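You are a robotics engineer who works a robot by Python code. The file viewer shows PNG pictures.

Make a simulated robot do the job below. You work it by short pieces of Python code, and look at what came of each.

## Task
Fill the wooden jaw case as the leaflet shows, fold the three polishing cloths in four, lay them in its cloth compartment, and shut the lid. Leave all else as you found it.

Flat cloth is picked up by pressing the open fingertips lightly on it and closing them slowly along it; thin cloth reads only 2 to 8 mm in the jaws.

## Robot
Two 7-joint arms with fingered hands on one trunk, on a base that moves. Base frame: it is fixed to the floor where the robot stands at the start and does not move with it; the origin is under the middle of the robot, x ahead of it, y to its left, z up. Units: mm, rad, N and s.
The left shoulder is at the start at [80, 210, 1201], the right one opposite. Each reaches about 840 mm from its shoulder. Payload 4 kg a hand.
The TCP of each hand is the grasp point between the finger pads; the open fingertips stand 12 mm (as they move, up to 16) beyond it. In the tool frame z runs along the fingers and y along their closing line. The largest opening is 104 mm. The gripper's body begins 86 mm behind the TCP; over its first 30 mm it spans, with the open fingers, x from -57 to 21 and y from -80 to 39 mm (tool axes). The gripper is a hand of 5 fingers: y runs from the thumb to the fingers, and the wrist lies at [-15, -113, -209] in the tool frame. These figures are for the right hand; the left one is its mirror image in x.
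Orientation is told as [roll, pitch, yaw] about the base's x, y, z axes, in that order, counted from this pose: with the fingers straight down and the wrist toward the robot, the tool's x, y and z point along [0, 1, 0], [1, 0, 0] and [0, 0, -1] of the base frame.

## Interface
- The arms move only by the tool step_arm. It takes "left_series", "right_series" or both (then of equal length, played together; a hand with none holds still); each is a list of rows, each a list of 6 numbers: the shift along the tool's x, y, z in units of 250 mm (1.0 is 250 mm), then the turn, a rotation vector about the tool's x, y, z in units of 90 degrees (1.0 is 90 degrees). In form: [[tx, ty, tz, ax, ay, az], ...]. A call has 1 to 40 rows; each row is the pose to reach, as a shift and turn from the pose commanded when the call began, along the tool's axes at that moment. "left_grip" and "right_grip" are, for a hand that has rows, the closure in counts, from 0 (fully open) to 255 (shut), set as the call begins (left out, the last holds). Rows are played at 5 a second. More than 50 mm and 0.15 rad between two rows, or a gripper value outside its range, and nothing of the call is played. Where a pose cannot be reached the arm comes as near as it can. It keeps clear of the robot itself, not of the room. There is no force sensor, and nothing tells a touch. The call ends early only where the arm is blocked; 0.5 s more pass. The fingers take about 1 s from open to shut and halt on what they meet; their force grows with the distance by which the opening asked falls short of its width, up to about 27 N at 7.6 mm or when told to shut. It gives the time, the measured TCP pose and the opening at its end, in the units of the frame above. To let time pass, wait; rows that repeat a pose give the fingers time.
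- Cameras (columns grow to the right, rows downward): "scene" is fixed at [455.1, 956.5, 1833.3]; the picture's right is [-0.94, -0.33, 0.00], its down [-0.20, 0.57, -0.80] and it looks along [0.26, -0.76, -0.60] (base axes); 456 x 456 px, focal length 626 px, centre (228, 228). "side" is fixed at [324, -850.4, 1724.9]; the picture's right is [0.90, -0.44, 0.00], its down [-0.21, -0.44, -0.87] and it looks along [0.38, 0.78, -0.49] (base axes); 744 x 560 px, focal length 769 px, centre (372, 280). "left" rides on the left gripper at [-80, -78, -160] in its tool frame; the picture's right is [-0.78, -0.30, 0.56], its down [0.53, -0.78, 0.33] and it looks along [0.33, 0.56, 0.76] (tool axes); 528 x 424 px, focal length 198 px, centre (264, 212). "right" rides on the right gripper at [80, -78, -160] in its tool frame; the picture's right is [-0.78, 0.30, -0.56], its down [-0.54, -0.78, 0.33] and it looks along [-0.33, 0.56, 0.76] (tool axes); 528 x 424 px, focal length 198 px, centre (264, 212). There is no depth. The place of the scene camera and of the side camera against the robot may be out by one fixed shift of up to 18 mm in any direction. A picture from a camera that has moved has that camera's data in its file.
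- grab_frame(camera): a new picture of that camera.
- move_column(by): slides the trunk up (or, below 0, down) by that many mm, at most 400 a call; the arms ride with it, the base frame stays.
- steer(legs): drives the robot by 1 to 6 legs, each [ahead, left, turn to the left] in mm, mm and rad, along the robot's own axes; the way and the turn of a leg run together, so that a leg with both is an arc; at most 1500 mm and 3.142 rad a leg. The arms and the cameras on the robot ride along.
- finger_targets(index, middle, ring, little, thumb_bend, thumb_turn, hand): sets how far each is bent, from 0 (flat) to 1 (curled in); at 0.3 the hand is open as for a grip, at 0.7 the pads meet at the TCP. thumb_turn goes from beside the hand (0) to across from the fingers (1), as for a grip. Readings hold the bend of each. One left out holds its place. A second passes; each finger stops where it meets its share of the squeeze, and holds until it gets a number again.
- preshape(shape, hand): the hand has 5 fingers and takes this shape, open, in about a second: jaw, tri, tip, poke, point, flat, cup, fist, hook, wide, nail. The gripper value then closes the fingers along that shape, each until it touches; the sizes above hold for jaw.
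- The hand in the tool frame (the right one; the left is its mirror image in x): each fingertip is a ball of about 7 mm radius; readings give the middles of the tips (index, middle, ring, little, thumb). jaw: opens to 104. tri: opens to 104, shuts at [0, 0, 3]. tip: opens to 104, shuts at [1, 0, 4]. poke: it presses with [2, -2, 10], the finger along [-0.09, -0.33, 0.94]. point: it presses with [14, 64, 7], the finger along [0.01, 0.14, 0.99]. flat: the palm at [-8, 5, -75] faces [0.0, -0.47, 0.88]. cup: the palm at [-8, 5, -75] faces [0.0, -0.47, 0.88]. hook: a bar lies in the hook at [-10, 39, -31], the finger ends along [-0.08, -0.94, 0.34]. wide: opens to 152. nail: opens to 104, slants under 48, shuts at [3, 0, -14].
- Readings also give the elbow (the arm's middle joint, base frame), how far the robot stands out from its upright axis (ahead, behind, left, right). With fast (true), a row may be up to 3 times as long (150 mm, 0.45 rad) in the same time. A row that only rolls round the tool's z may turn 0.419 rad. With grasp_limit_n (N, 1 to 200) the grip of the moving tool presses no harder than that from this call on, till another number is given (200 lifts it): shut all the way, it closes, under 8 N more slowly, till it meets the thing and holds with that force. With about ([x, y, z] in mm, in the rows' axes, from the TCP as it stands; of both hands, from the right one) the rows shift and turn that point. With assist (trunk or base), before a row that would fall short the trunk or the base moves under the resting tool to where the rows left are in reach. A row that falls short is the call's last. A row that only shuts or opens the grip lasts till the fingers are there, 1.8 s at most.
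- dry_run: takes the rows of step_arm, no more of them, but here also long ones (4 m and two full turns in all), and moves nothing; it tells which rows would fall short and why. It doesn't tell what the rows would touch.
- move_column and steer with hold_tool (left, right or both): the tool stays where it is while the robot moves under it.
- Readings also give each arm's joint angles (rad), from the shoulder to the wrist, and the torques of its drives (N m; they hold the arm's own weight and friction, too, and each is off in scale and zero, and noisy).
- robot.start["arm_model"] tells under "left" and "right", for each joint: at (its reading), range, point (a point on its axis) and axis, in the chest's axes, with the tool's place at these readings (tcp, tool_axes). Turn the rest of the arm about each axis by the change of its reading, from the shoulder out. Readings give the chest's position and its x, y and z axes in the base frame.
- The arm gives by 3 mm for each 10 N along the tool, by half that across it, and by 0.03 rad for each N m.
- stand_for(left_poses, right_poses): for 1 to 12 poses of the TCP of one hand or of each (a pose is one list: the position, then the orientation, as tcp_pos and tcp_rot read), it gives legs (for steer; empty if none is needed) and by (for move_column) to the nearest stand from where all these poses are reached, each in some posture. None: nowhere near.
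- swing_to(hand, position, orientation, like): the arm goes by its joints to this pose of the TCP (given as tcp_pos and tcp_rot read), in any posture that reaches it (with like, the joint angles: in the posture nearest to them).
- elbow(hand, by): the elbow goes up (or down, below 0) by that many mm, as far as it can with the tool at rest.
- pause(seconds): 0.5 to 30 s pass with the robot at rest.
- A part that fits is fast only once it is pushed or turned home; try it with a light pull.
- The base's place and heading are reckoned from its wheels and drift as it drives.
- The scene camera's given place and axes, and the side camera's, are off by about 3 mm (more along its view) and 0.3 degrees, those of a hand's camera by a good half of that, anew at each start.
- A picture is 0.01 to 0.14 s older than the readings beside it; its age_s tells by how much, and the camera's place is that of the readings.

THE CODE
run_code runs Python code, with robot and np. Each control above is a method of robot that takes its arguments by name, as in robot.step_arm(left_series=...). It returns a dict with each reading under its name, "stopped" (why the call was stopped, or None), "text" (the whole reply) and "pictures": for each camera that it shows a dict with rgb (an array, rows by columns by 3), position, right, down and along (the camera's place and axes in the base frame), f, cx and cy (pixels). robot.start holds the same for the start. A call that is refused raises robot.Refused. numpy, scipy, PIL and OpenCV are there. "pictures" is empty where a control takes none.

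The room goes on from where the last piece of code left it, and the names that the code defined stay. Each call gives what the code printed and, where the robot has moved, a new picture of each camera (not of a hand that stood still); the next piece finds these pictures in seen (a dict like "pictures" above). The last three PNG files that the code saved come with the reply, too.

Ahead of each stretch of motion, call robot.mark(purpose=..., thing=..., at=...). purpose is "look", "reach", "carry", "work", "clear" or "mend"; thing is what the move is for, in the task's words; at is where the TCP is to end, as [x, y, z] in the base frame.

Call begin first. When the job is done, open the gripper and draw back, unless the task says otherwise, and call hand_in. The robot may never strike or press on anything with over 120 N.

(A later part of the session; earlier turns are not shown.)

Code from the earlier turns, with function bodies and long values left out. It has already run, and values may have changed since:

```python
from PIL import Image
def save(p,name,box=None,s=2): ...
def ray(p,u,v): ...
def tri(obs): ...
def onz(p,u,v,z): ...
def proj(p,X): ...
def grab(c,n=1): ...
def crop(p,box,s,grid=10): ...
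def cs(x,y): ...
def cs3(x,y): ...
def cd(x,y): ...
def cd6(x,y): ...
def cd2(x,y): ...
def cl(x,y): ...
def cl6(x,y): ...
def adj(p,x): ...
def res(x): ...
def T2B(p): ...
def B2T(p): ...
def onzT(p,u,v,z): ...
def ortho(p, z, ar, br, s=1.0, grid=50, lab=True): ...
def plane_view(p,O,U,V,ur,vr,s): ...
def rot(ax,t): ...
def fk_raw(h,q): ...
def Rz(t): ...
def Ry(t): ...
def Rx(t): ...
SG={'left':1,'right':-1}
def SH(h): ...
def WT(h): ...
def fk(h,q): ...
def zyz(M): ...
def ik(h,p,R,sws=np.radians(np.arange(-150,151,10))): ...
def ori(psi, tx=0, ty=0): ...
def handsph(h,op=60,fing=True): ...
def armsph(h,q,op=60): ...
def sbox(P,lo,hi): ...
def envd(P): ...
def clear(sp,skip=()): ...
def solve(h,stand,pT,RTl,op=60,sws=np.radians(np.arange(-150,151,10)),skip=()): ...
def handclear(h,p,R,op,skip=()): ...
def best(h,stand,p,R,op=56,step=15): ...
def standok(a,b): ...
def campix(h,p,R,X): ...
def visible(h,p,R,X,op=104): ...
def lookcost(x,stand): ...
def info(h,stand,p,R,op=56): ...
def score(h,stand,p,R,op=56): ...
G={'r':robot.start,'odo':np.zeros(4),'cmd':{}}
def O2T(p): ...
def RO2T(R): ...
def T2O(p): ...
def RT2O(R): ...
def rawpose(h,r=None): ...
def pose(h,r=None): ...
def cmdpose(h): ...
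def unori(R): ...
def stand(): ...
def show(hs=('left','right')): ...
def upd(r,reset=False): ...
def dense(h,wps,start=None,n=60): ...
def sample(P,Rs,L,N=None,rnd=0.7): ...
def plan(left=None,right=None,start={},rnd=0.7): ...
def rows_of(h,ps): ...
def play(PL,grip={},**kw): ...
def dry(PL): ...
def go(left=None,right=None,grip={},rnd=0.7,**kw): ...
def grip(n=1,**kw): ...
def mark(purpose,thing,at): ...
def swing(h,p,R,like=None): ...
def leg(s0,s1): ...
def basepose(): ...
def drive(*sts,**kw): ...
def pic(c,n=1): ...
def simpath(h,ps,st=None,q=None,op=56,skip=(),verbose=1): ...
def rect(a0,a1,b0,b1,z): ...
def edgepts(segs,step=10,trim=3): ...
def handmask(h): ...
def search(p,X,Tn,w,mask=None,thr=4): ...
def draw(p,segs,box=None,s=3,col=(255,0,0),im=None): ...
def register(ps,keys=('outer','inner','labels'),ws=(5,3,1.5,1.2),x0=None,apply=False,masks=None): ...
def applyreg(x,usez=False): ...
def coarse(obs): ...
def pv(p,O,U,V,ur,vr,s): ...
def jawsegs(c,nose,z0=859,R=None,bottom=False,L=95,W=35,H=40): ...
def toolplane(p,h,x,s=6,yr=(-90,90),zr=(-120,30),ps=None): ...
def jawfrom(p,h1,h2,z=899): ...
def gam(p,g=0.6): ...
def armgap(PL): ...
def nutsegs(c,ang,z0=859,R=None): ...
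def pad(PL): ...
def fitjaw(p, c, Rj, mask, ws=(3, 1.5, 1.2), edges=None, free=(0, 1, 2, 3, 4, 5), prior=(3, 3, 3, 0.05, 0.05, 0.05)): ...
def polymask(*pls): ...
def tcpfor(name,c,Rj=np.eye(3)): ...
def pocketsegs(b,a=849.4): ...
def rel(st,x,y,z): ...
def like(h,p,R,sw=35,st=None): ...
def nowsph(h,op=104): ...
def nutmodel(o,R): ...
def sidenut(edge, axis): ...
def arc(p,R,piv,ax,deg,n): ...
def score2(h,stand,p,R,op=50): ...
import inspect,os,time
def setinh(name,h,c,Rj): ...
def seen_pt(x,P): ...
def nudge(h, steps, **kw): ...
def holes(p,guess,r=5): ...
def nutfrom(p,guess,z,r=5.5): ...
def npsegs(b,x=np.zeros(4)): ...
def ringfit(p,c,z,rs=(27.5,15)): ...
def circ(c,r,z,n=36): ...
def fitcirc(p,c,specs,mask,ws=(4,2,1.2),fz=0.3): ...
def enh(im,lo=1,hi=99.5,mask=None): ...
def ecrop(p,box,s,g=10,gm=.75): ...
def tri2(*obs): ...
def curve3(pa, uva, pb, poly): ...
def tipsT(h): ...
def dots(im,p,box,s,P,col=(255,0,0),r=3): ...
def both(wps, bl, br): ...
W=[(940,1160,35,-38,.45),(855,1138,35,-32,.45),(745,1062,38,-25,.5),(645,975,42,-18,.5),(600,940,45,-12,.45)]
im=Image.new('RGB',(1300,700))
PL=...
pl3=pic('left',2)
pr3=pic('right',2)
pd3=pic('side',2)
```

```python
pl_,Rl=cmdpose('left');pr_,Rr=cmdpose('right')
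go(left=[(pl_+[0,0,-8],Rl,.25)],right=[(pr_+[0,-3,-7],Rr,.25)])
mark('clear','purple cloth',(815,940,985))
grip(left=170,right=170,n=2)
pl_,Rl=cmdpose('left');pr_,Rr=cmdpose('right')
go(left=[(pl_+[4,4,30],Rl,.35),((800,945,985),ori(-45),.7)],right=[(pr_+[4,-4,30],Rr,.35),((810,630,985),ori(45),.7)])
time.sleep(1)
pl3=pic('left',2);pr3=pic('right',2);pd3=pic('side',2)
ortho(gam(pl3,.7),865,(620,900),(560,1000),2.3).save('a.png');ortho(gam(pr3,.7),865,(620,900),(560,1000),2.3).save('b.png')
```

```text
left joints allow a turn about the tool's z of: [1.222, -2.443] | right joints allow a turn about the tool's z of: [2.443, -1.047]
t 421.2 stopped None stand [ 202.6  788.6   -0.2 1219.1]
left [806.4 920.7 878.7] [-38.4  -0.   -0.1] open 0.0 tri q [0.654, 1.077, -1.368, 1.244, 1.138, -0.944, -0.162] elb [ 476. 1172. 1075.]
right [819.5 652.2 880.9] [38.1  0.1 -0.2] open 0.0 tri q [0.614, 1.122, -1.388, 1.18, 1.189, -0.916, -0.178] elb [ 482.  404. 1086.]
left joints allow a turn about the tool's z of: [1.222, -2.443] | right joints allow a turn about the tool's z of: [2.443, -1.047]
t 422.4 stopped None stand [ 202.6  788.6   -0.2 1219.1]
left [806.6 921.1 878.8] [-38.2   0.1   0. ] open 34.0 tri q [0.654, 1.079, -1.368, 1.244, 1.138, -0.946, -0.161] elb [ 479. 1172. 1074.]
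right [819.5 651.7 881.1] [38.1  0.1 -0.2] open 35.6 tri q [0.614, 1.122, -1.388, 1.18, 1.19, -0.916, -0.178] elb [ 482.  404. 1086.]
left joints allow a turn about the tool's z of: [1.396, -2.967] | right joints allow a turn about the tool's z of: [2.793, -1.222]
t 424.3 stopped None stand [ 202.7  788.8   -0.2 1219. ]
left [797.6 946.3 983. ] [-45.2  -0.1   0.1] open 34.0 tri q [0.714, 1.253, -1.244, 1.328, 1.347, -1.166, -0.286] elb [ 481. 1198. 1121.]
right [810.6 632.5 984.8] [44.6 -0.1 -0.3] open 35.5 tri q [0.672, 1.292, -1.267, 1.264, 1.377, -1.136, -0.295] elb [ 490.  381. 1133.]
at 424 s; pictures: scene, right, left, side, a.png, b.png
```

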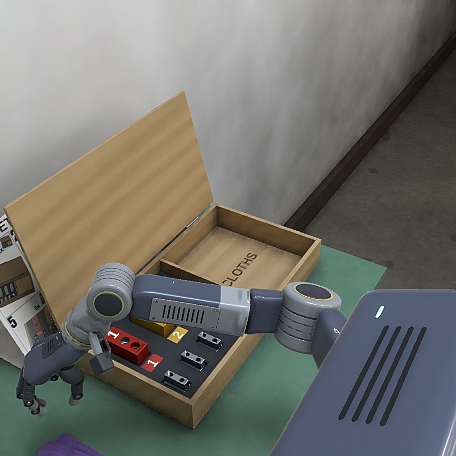

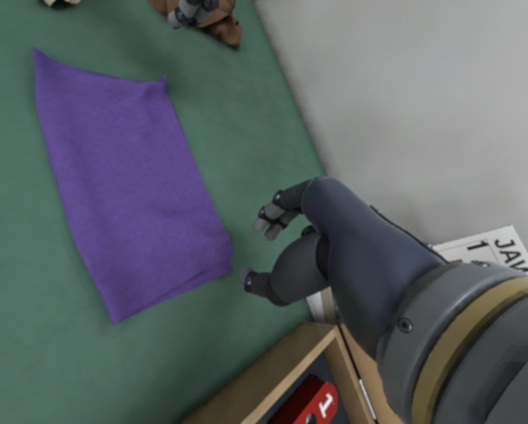

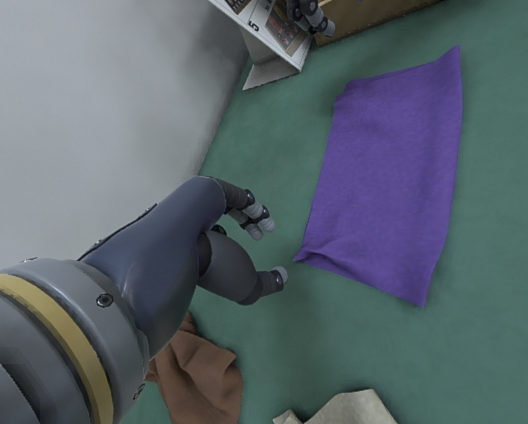

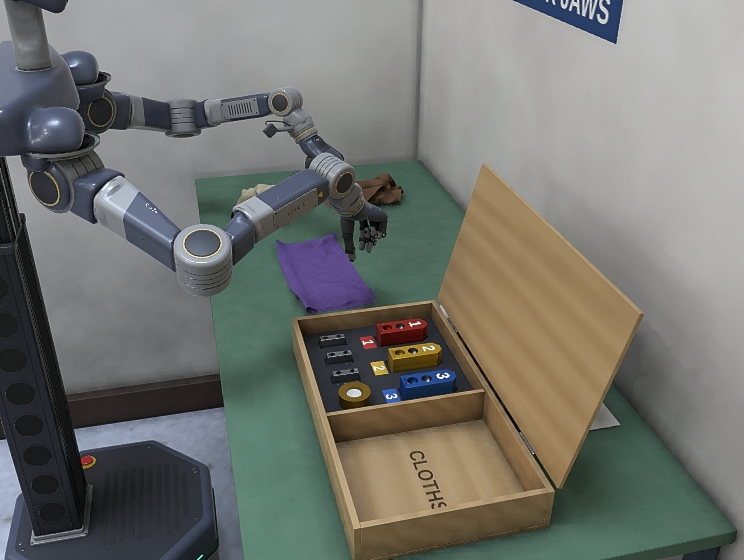

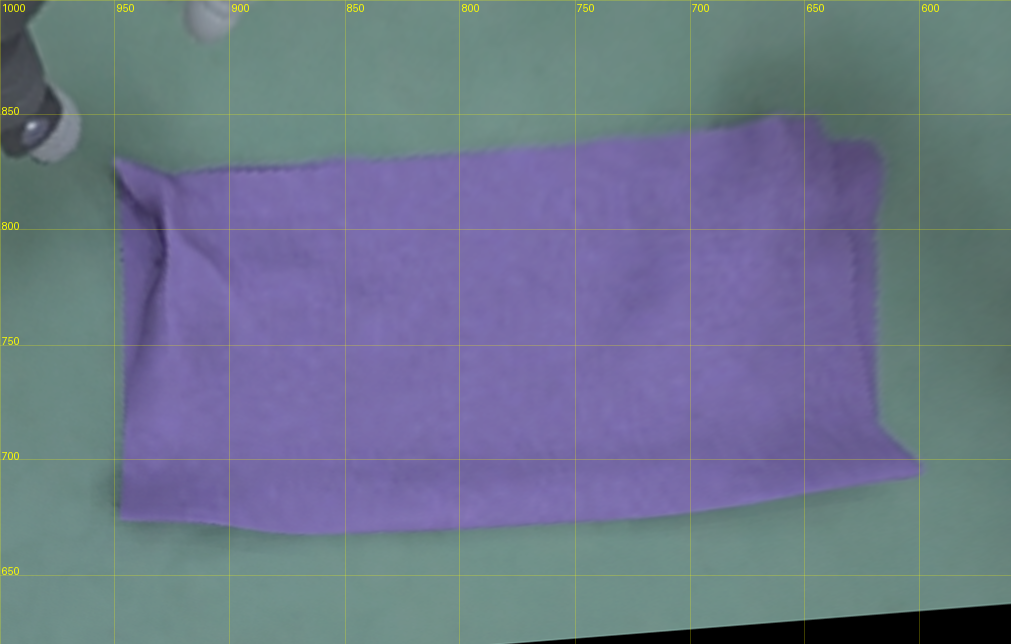

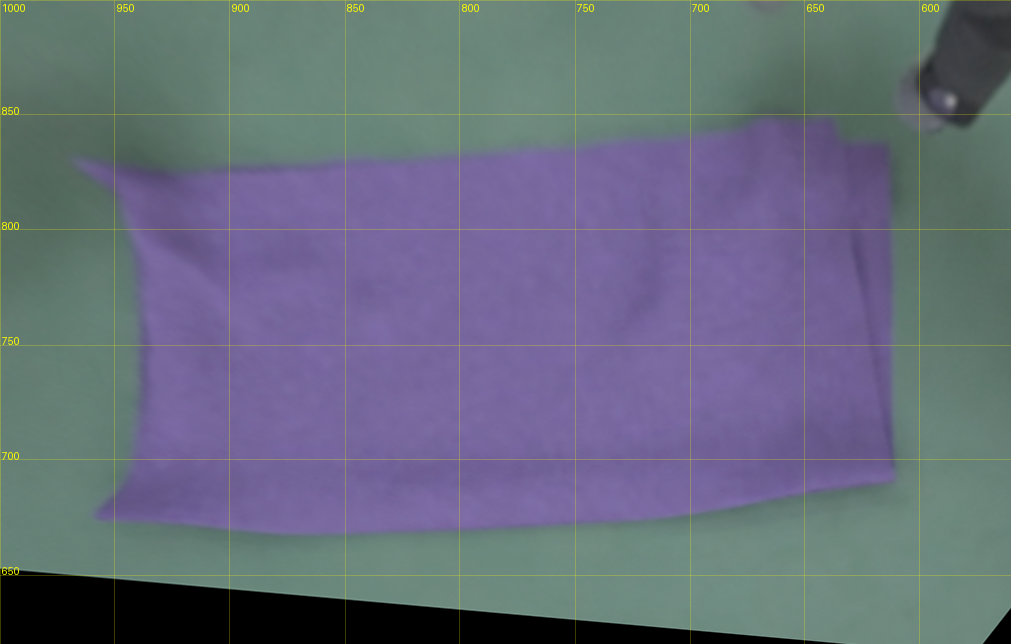

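```python
RL=ori(-88);RR=ori(92)
PL=plan(left=[((815,850,960),ori(-75),.8),((815,785,915),RL,.7),((815,785,884),RL,.5)],right=[((720,700,965),ori(75),.8),((690,779,915),RR,.7),((690,779,884),RR,.5)])
for h in SG:q=simpath(h,PL[h],op=50)
print(armgap(PL));dry(PL)
st=stand()
for z in(870,1000,1120):print(z,score2('left',st,(815,785,z),RL),score2('right',st,(690,779,z),RR))
for S in[(250,30,0,1220),(280,30,0,1220),(280,60,0,1220),(280,0,0,1220)]:
    print(S,[(round(score2('left',S,(855,b,z),ori(-90))),round(score2('right',S,(730,b,z),ori(90)))) for b,z in((200,1080),(100,1000),(10,885))])
```

```text
left rows 11 clear (14.0, 'table', 0, 10) margin (0.52, 4, 10) end sw 63 [ 0.09  1.23 -1.17  0.56  1.67 -1.22 -1.24]
right rows 11 clear (14.0, 'table', 3, 10) margin (0.78, 6, 5) end sw 66 [ 0.46  1.1  -1.41  1.3   1.57 -1.16 -0.92]
[212, 178, 142, 109, 86, 73, 43, 38, 44, 43, 43]
['every row is in reach']
870 73.45173564672238 105.52386173006289
1000 82.67460674237692 73.67128747185177
1120 58.19408174736992 48.39001174914016
(250, 30, 0, 1220) [(37, 82), (69, 87), (77, 103)]
(280, 30, 0, 1220) [(37, 79), (68, 86), (108, 104)]
(280, 60, 0, 1220) [(41, 75), (73, 82), (105, 98)]
(280, 0, 0, 1220) [(32, 84), (63, 90), (103, 108)]
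at 424 s; pictures: scene, side
```

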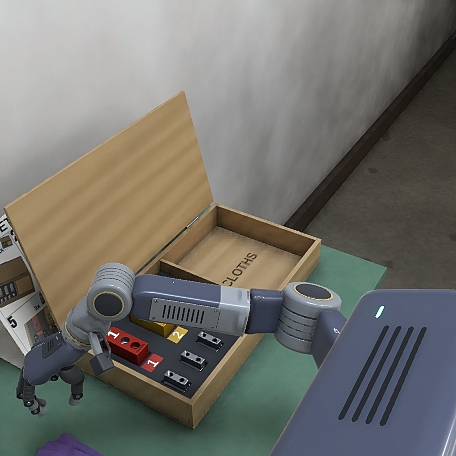

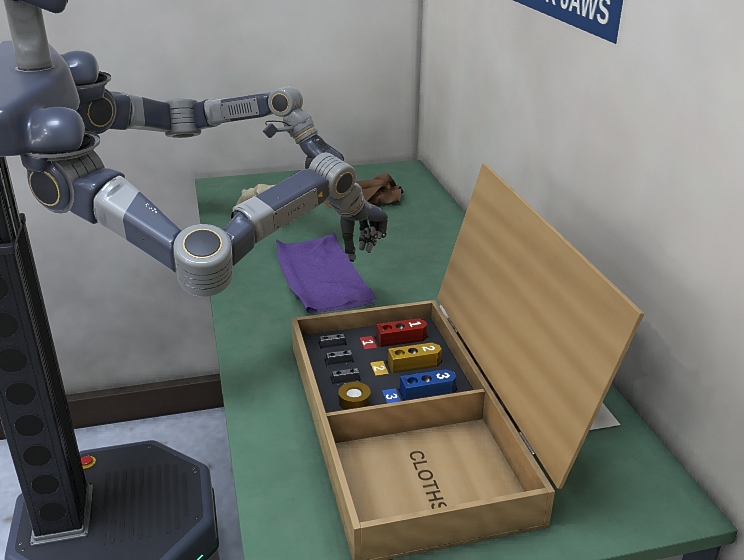

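```python
mark('reach','purple cloth',(815,785,870))
PL=plan(left=[((815,850,960),ori(-75),.8),((815,785,915),RL,.7),((815,785,886),RL,.5),((815,785,871),RL,.2)],right=[((720,700,965),ori(75),.8),((690,779,915),RR,.7),((690,779,886),RR,.5),((690,779,871),RR,.2)])
play(PL,{'left':132,'right':132});show()
for h in SG:print(G['r'][h+'_fingertips'],G['r'][h+'_joint torques'])
pl3=pic('left',2);pr3=pic('right',2)
ecrop(pl3,(200,150,380,330),5).save('a.png');ecrop(pr3,(150,150,330,330),5).save('b.png')
```

```text
left joints allow a turn about the tool's z of: [0.175, -1.745] | right joints allow a turn about the tool's z of: [2.967, -1.571]
t 428.1 stopped None stand [ 201.3  788.    -0.2 1220.9]
left [817.8 783.3 873.2] [-88.1  -0.2  -0.1] open 50.9 tri q [0.051, 1.211, -1.112, 0.49, 1.632, -1.223, -1.293] elb [ 556. 1028. 1106.]
right [690.7 781.5 872.8] [91.9  0.1 -0.2] open 49.4 tri q [0.442, 1.054, -1.374, 1.265, 1.525, -1.166, -0.942] elb [ 503.  447. 1073.]
[[-7.7, 32.1, 3.6], [8.9, 31.8, 4.1], [24.9, -6.7, -55.3], [36.8, -8.1, -61.8], [0.0, -33.8, 2.3]] [-0.73, 10.15, 1.1, 0.51, -0.28, 0.19, -0.05]
[[8.5, 32.2, 3.5], [-8.2, 31.4, 3.4], [-24.5, -7.1, -55.7], [-37.3, -8.2, -61.9], [-0.4, -33.2, 3.4]] [-0.33, 10.76, 4.91, 2.4, 0.52, 0.35, -0.07]
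at 428 s; pictures: scene, right, left, side, a.png, b.png
```

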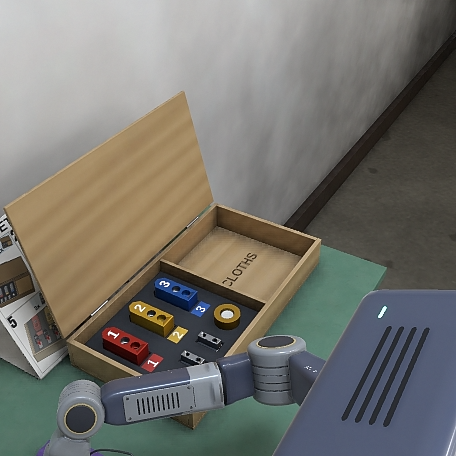

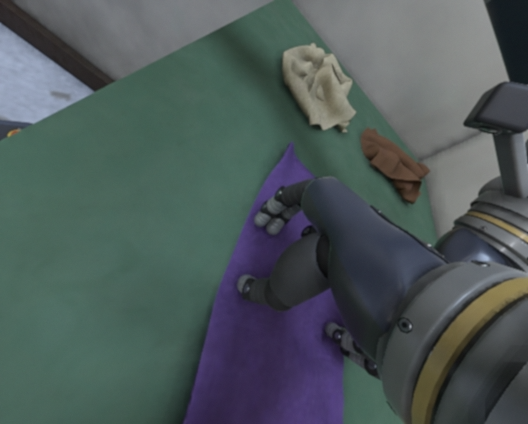

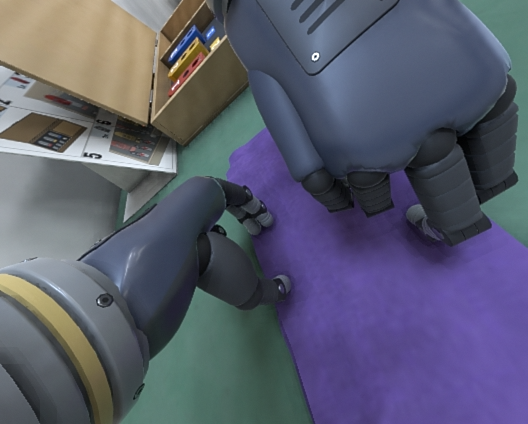

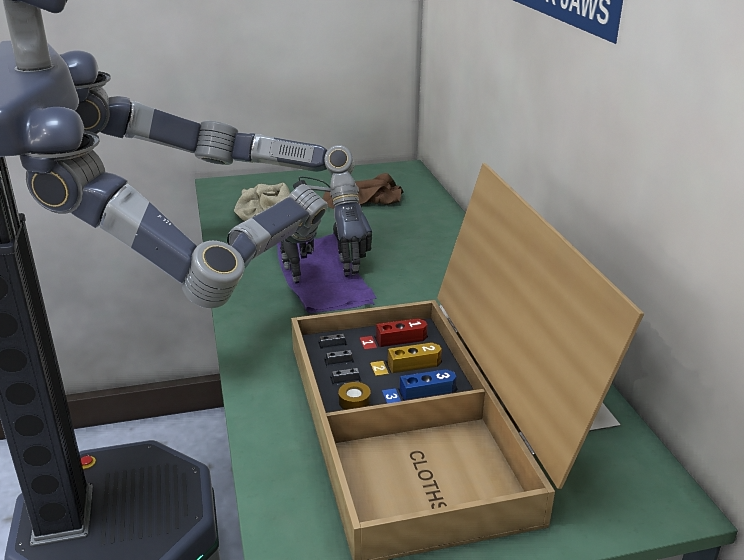

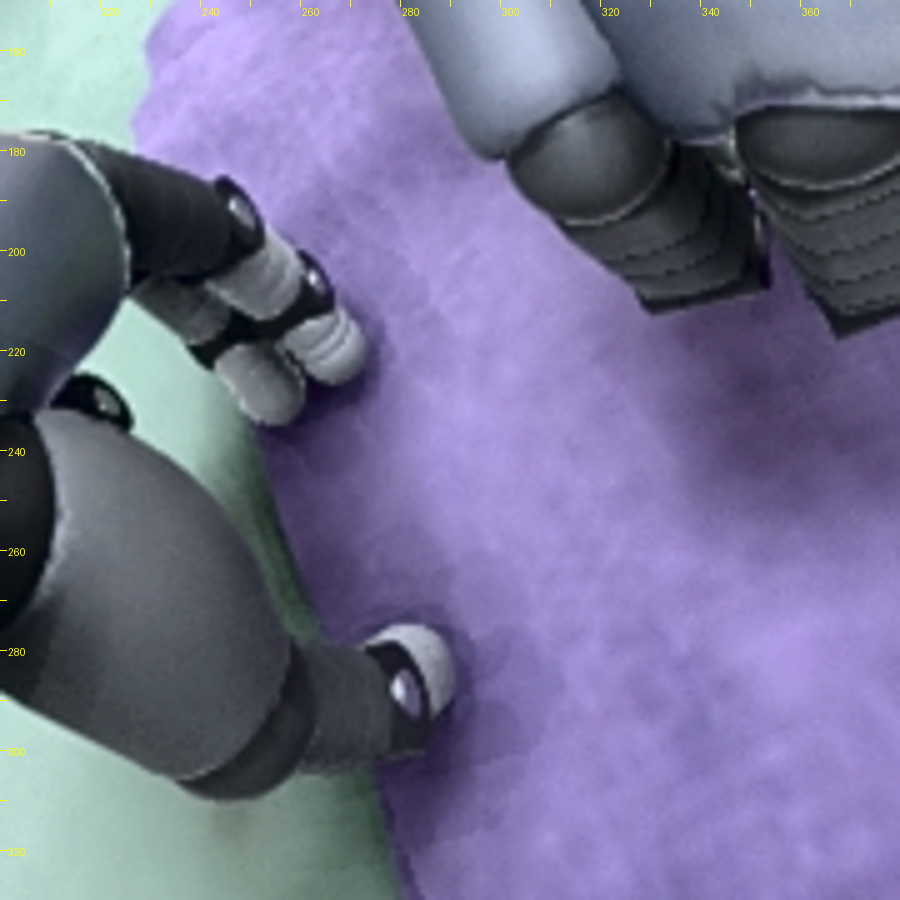

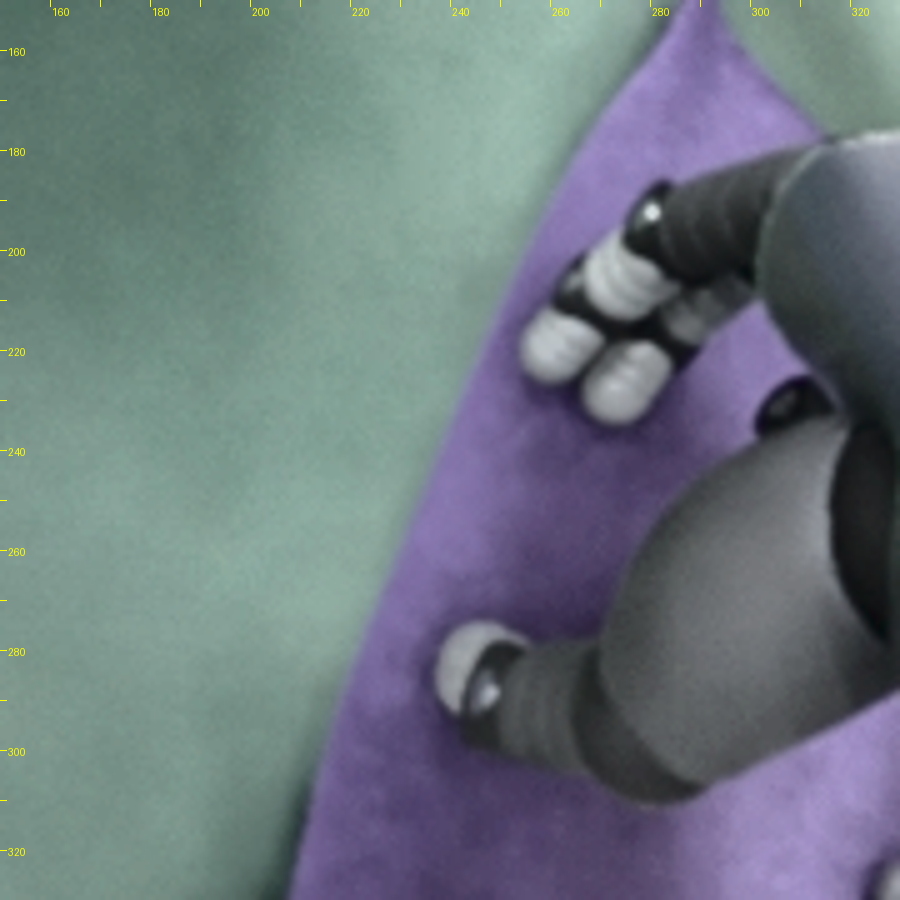

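```python
mark('work','purple cloth',(815,785,871))
grip(left=255,right=255,n=3,grasp_limit_n=7)
for h in SG:print(G['r'][h+'_fingertips'][:2],G['r'][h+'_fingertips'][4])
grip(left=255,right=255,n=2,grasp_limit_n=200)
for h in SG:print(G['r'][h+'_fingertips'][:2],G['r'][h+'_fingertips'][4])
pl3=pic('left',1);pr3=pic('right',1)
ecrop(pl3,(200,150,380,330),5).save('a.png');ecrop(pr3,(150,150,330,330),5).save('b.png')
```

```text
left joints allow a turn about the tool's z of: [0.175, -1.745] | right joints allow a turn about the tool's z of: [2.967, -1.571]
t 429.2 stopped None stand [ 201.4  788.    -0.2 1220.9]
left [818.3 783.8 873.4] [-88.1  -0.   -0.1] open 30.6 tri q [0.049, 1.215, -1.114, 0.489, 1.63, -1.225, -1.293] elb [ 556. 1028. 1106.]
right [690.8 781.5 873. ] [91.9  0.2 -0.2] open 24.4 tri q [0.44, 1.054, -1.374, 1.265, 1.525, -1.166, -0.942] elb [ 503.  447. 1073.]
[[-8.6, 18.9, 3.3], [8.3, 18.9, 3.0]] [-0.2, -27.5, 2.6]
[[9.0, 17.5, 3.6], [-8.9, 17.9, 4.1]] [-0.2, -21.6, 2.4]
left joints allow a turn about the tool's z of: [0.175, -1.745] | right joints allow a turn about the tool's z of: [2.967, -1.571]
t 430.3 stopped None stand [ 201.3  787.6   -0.2 1220.9]
left [816.4 783.  873.4] [-88.1  -0.2   0.2] open 0.8 tri q [0.051, 1.213, -1.114, 0.494, 1.63, -1.222, -1.292] elb [ 556. 1028. 1106.]
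right [691.8 781.7 874.6] [91.9  0.1 -0.3] open 0.0 tri q [0.44, 1.056, -1.374, 1.267, 1.525, -1.166, -0.941] elb [ 503.  447. 1073.]
[[-9.8, 3.2, 3.1], [8.0, 3.3, 5.1]] [-0.2, -19.8, 4.0]
[[9.3, 2.9, 4.1], [-8.0, 3.6, 5.3]] [0.1, -11.9, 4.7]
at 431 s; pictures: scene, right, left, side, a.png, b.png
```

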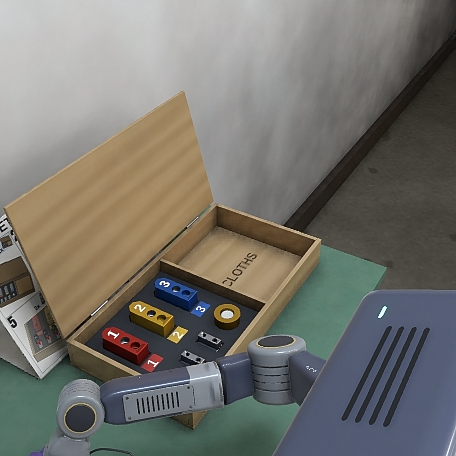

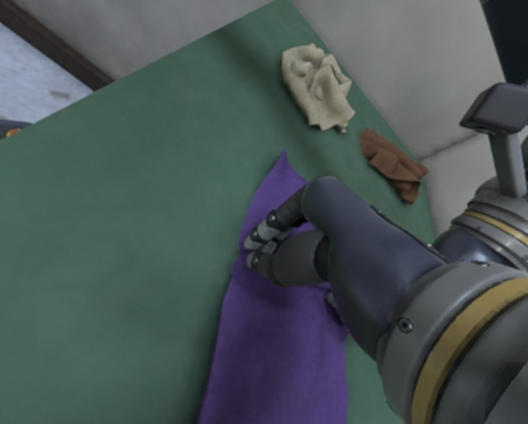

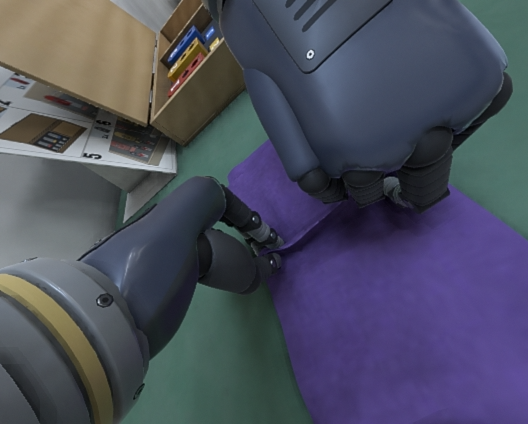

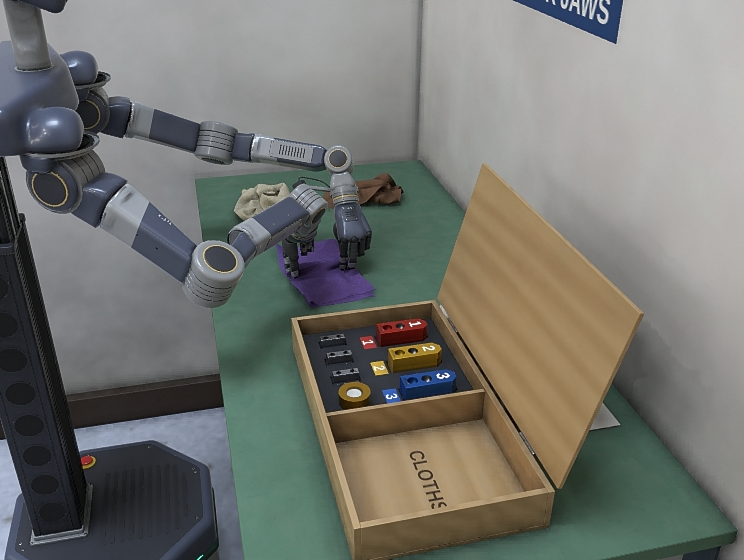

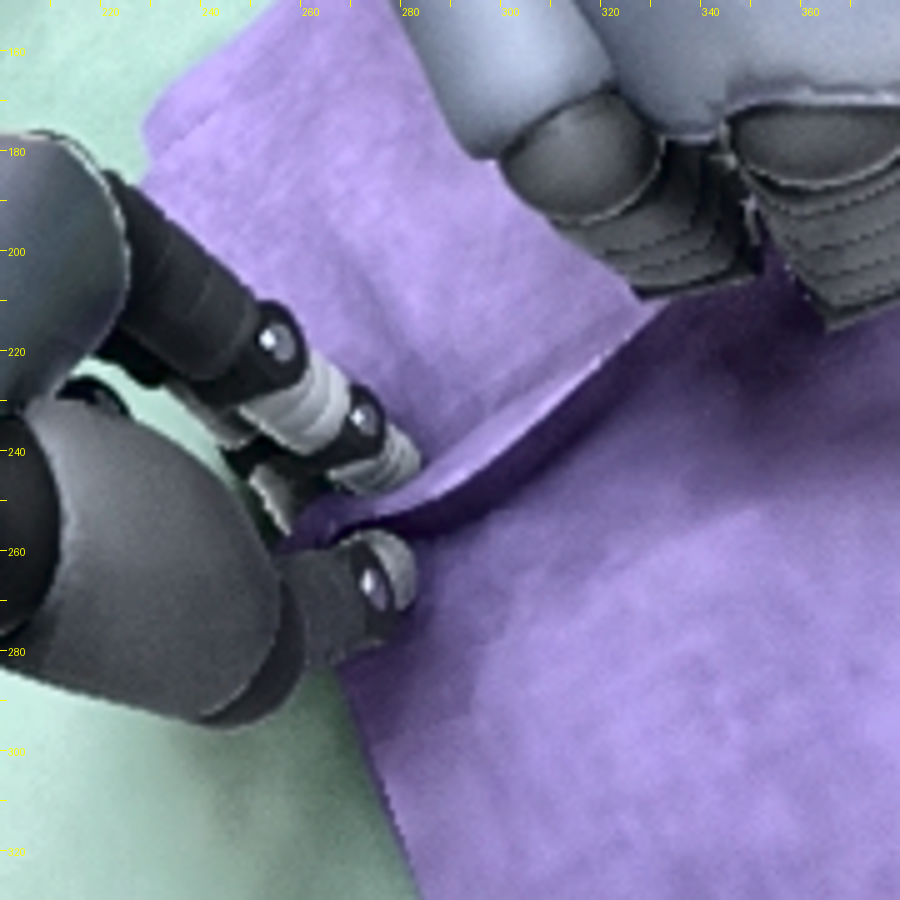

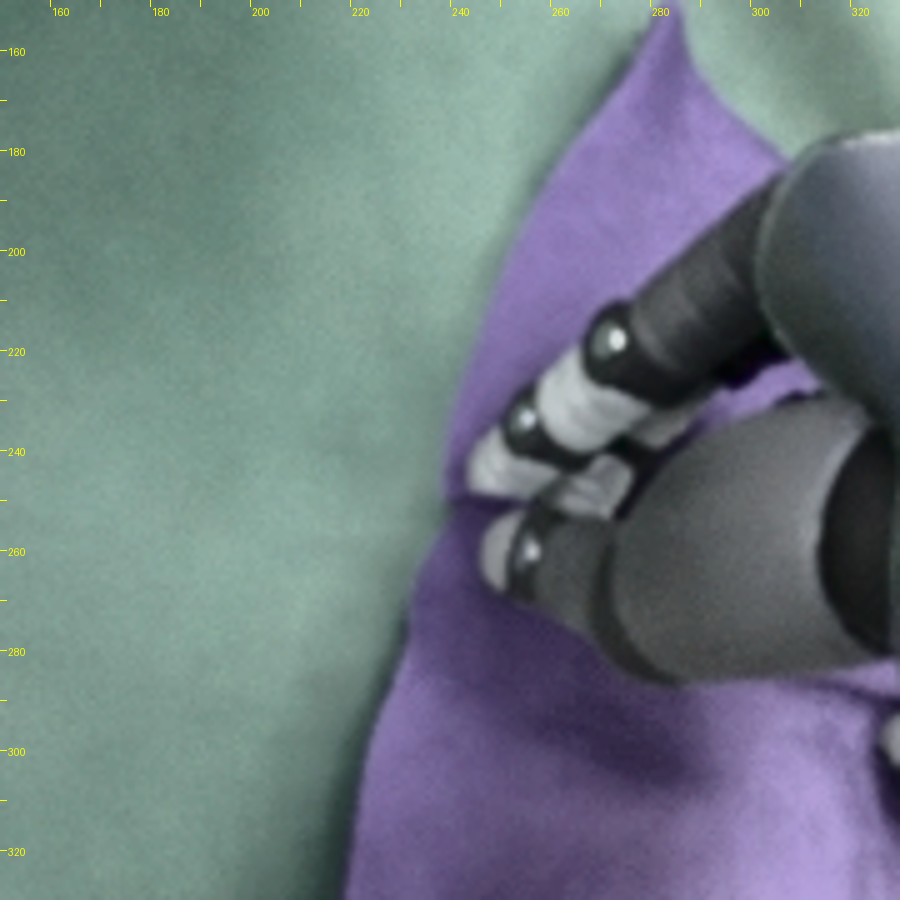

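```python
pl_,Rl=cmdpose('left');pr_,Rr=cmdpose('right')
zs=[2,3.5,4.5,5,7,12,22,36,50]
play({'left':[(pl_+[0,0,z],Rl) for z in zs],'right':[(pr_+[0,0,z],Rr) for z in zs]});show()
for h in SG:print(G['r'][h+'_fingertips'][:2],G['r'][h+'_fingertips'][4])
pl3=pic('left',1);pr3=pic('right',1);pd3=pic('side',2)
ecrop(pl3,(200,120,440,360),4).save('a.png');ecrop(pr3,(150,130,370,350),4).save('b.png');ecrop(pd3,(260,220,390,315),8).save('c.png')
```

```text
left joints allow a turn about the tool's z of: [0.175, -1.745] | right joints allow a turn about the tool's z of: [2.967, -1.571]
t 434.1 stopped None stand [ 201.7  788.    -0.2 1221. ]
left [814.6 784.7 917.6] [-88.   -0.   -0.2] open 0.0 tri q [0.106, 1.271, -1.141, 0.618, 1.641, -1.276, -1.18] elb [ 560. 1045. 1124.]
right [690.7 780.7 924. ] [91.9  0.1 -0.2] open 0.0 tri q [0.454, 1.143, -1.333, 1.342, 1.566, -1.234, -0.853] elb [ 512.  441. 1093.]
[[-9.8, 1.2, 3.4], [8.7, 4.4, 4.4]] [1.9, -6.7, 2.1]
[[9.5, 2.5, 4.2], [-8.0, 3.6, 5.3]] [-0.7, -9.6, 3.9]
at 434 s; pictures: scene, right, left, side, a.png, b.png, c.png
```

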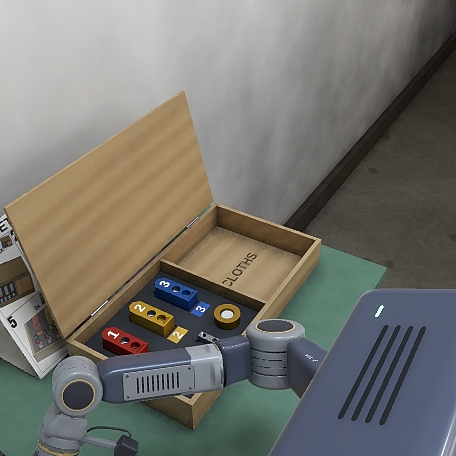

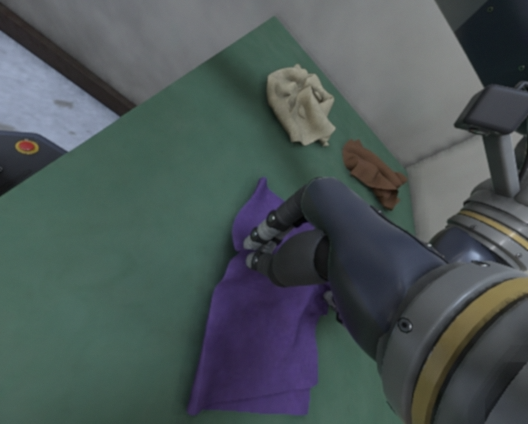

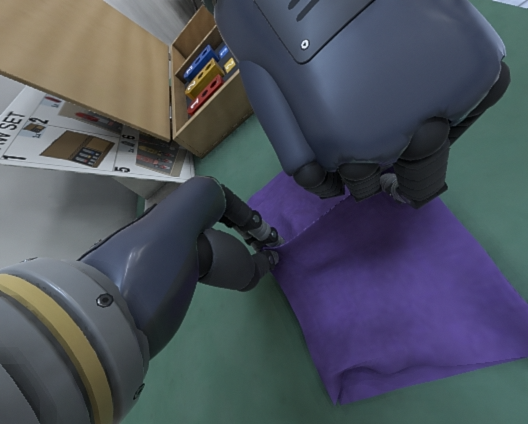

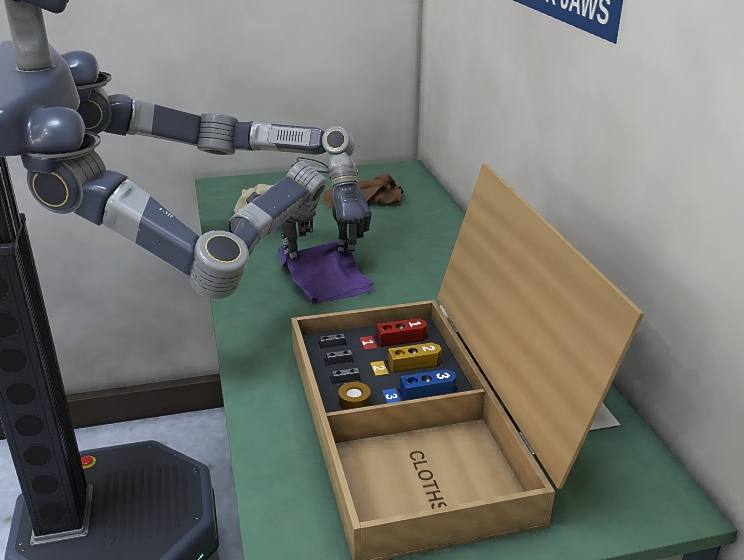

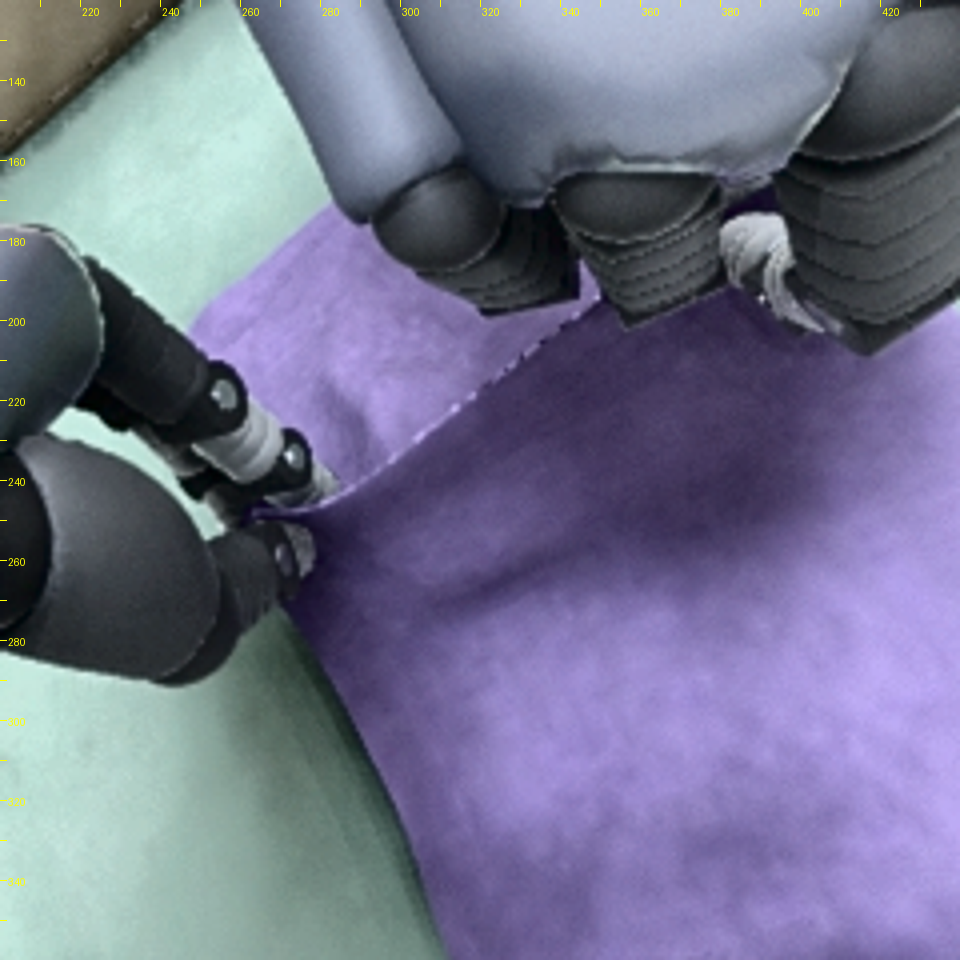

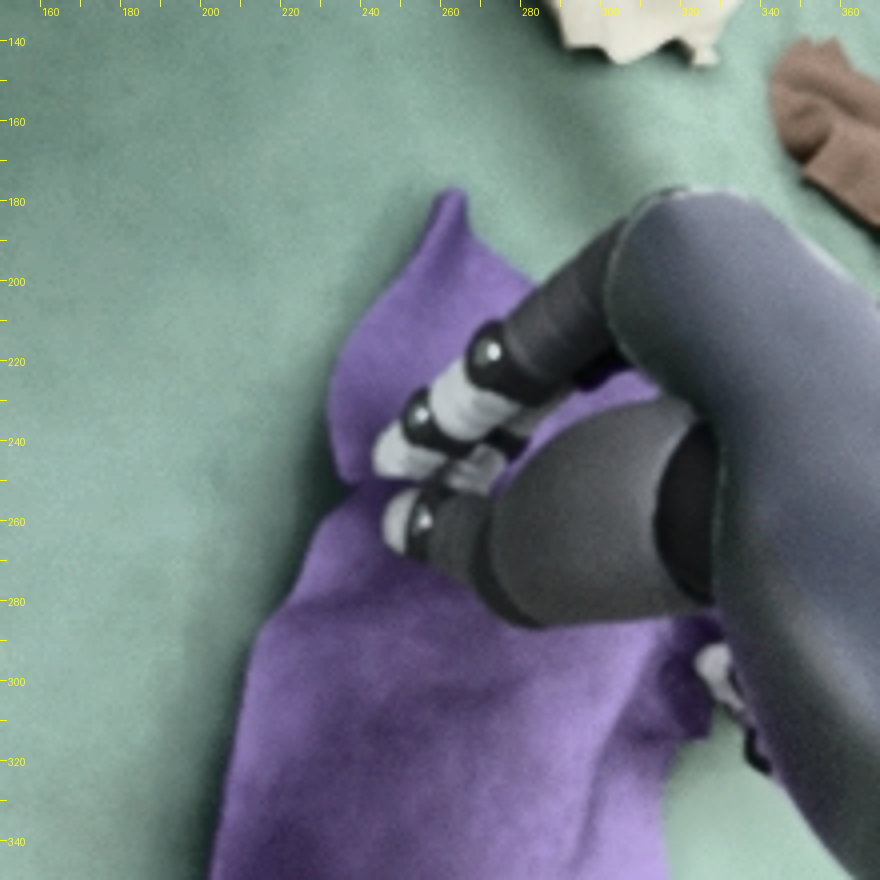

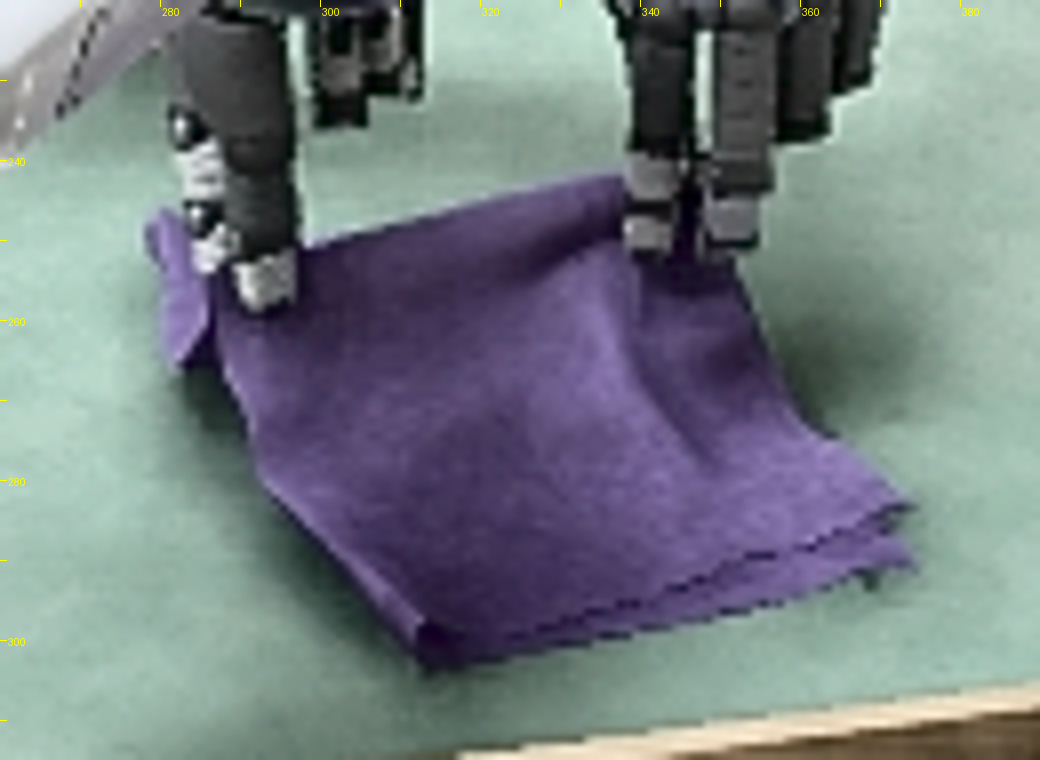

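```python
mark('work','purple cloth',(815,785,1120))
go(left=[((816,785,1040),ori(-89),.45),((816,785,1123),ori(-90),.6)],right=[((690,782,1037),ori(91),.45),((690,785,1117),ori(90),.6)])
time.sleep(1.5)
pl3=pic('left',1);pr3=pic('right',1);pd3=pic('side',2)
ecrop(pd3,(260,140,390,260),8).save('c.png');ecrop(pl3,(230,150,440,380),4).save('a.png');ecrop(pr3,(130,170,370,400),4).save('b.png')
```

```text
left joints allow a turn about the tool's z of: [0.175, -1.745] | right joints allow a turn about the tool's z of: [2.618, -1.047]
t 436.8 stopped None stand [ 201.9  787.9   -0.2 1221.3]
left [ 815.9  784.2 1121.1] [-89.8   0.2  -0.1] open 0.0 tri q [0.058, 1.642, -1.049, 0.536, 1.721, -1.583, -1.04] elb [ 578. 1034. 1231.]
right [ 688.8  785.7 1118.5] [89.7  0.  -0.3] open 0.0 tri q [0.38, 1.522, -1.091, 1.339, 1.775, -1.491, -0.593] elb [ 546.  449. 1196.]
at 440 s; pictures: scene, right, left, side, c.png, a.png, b.png
```

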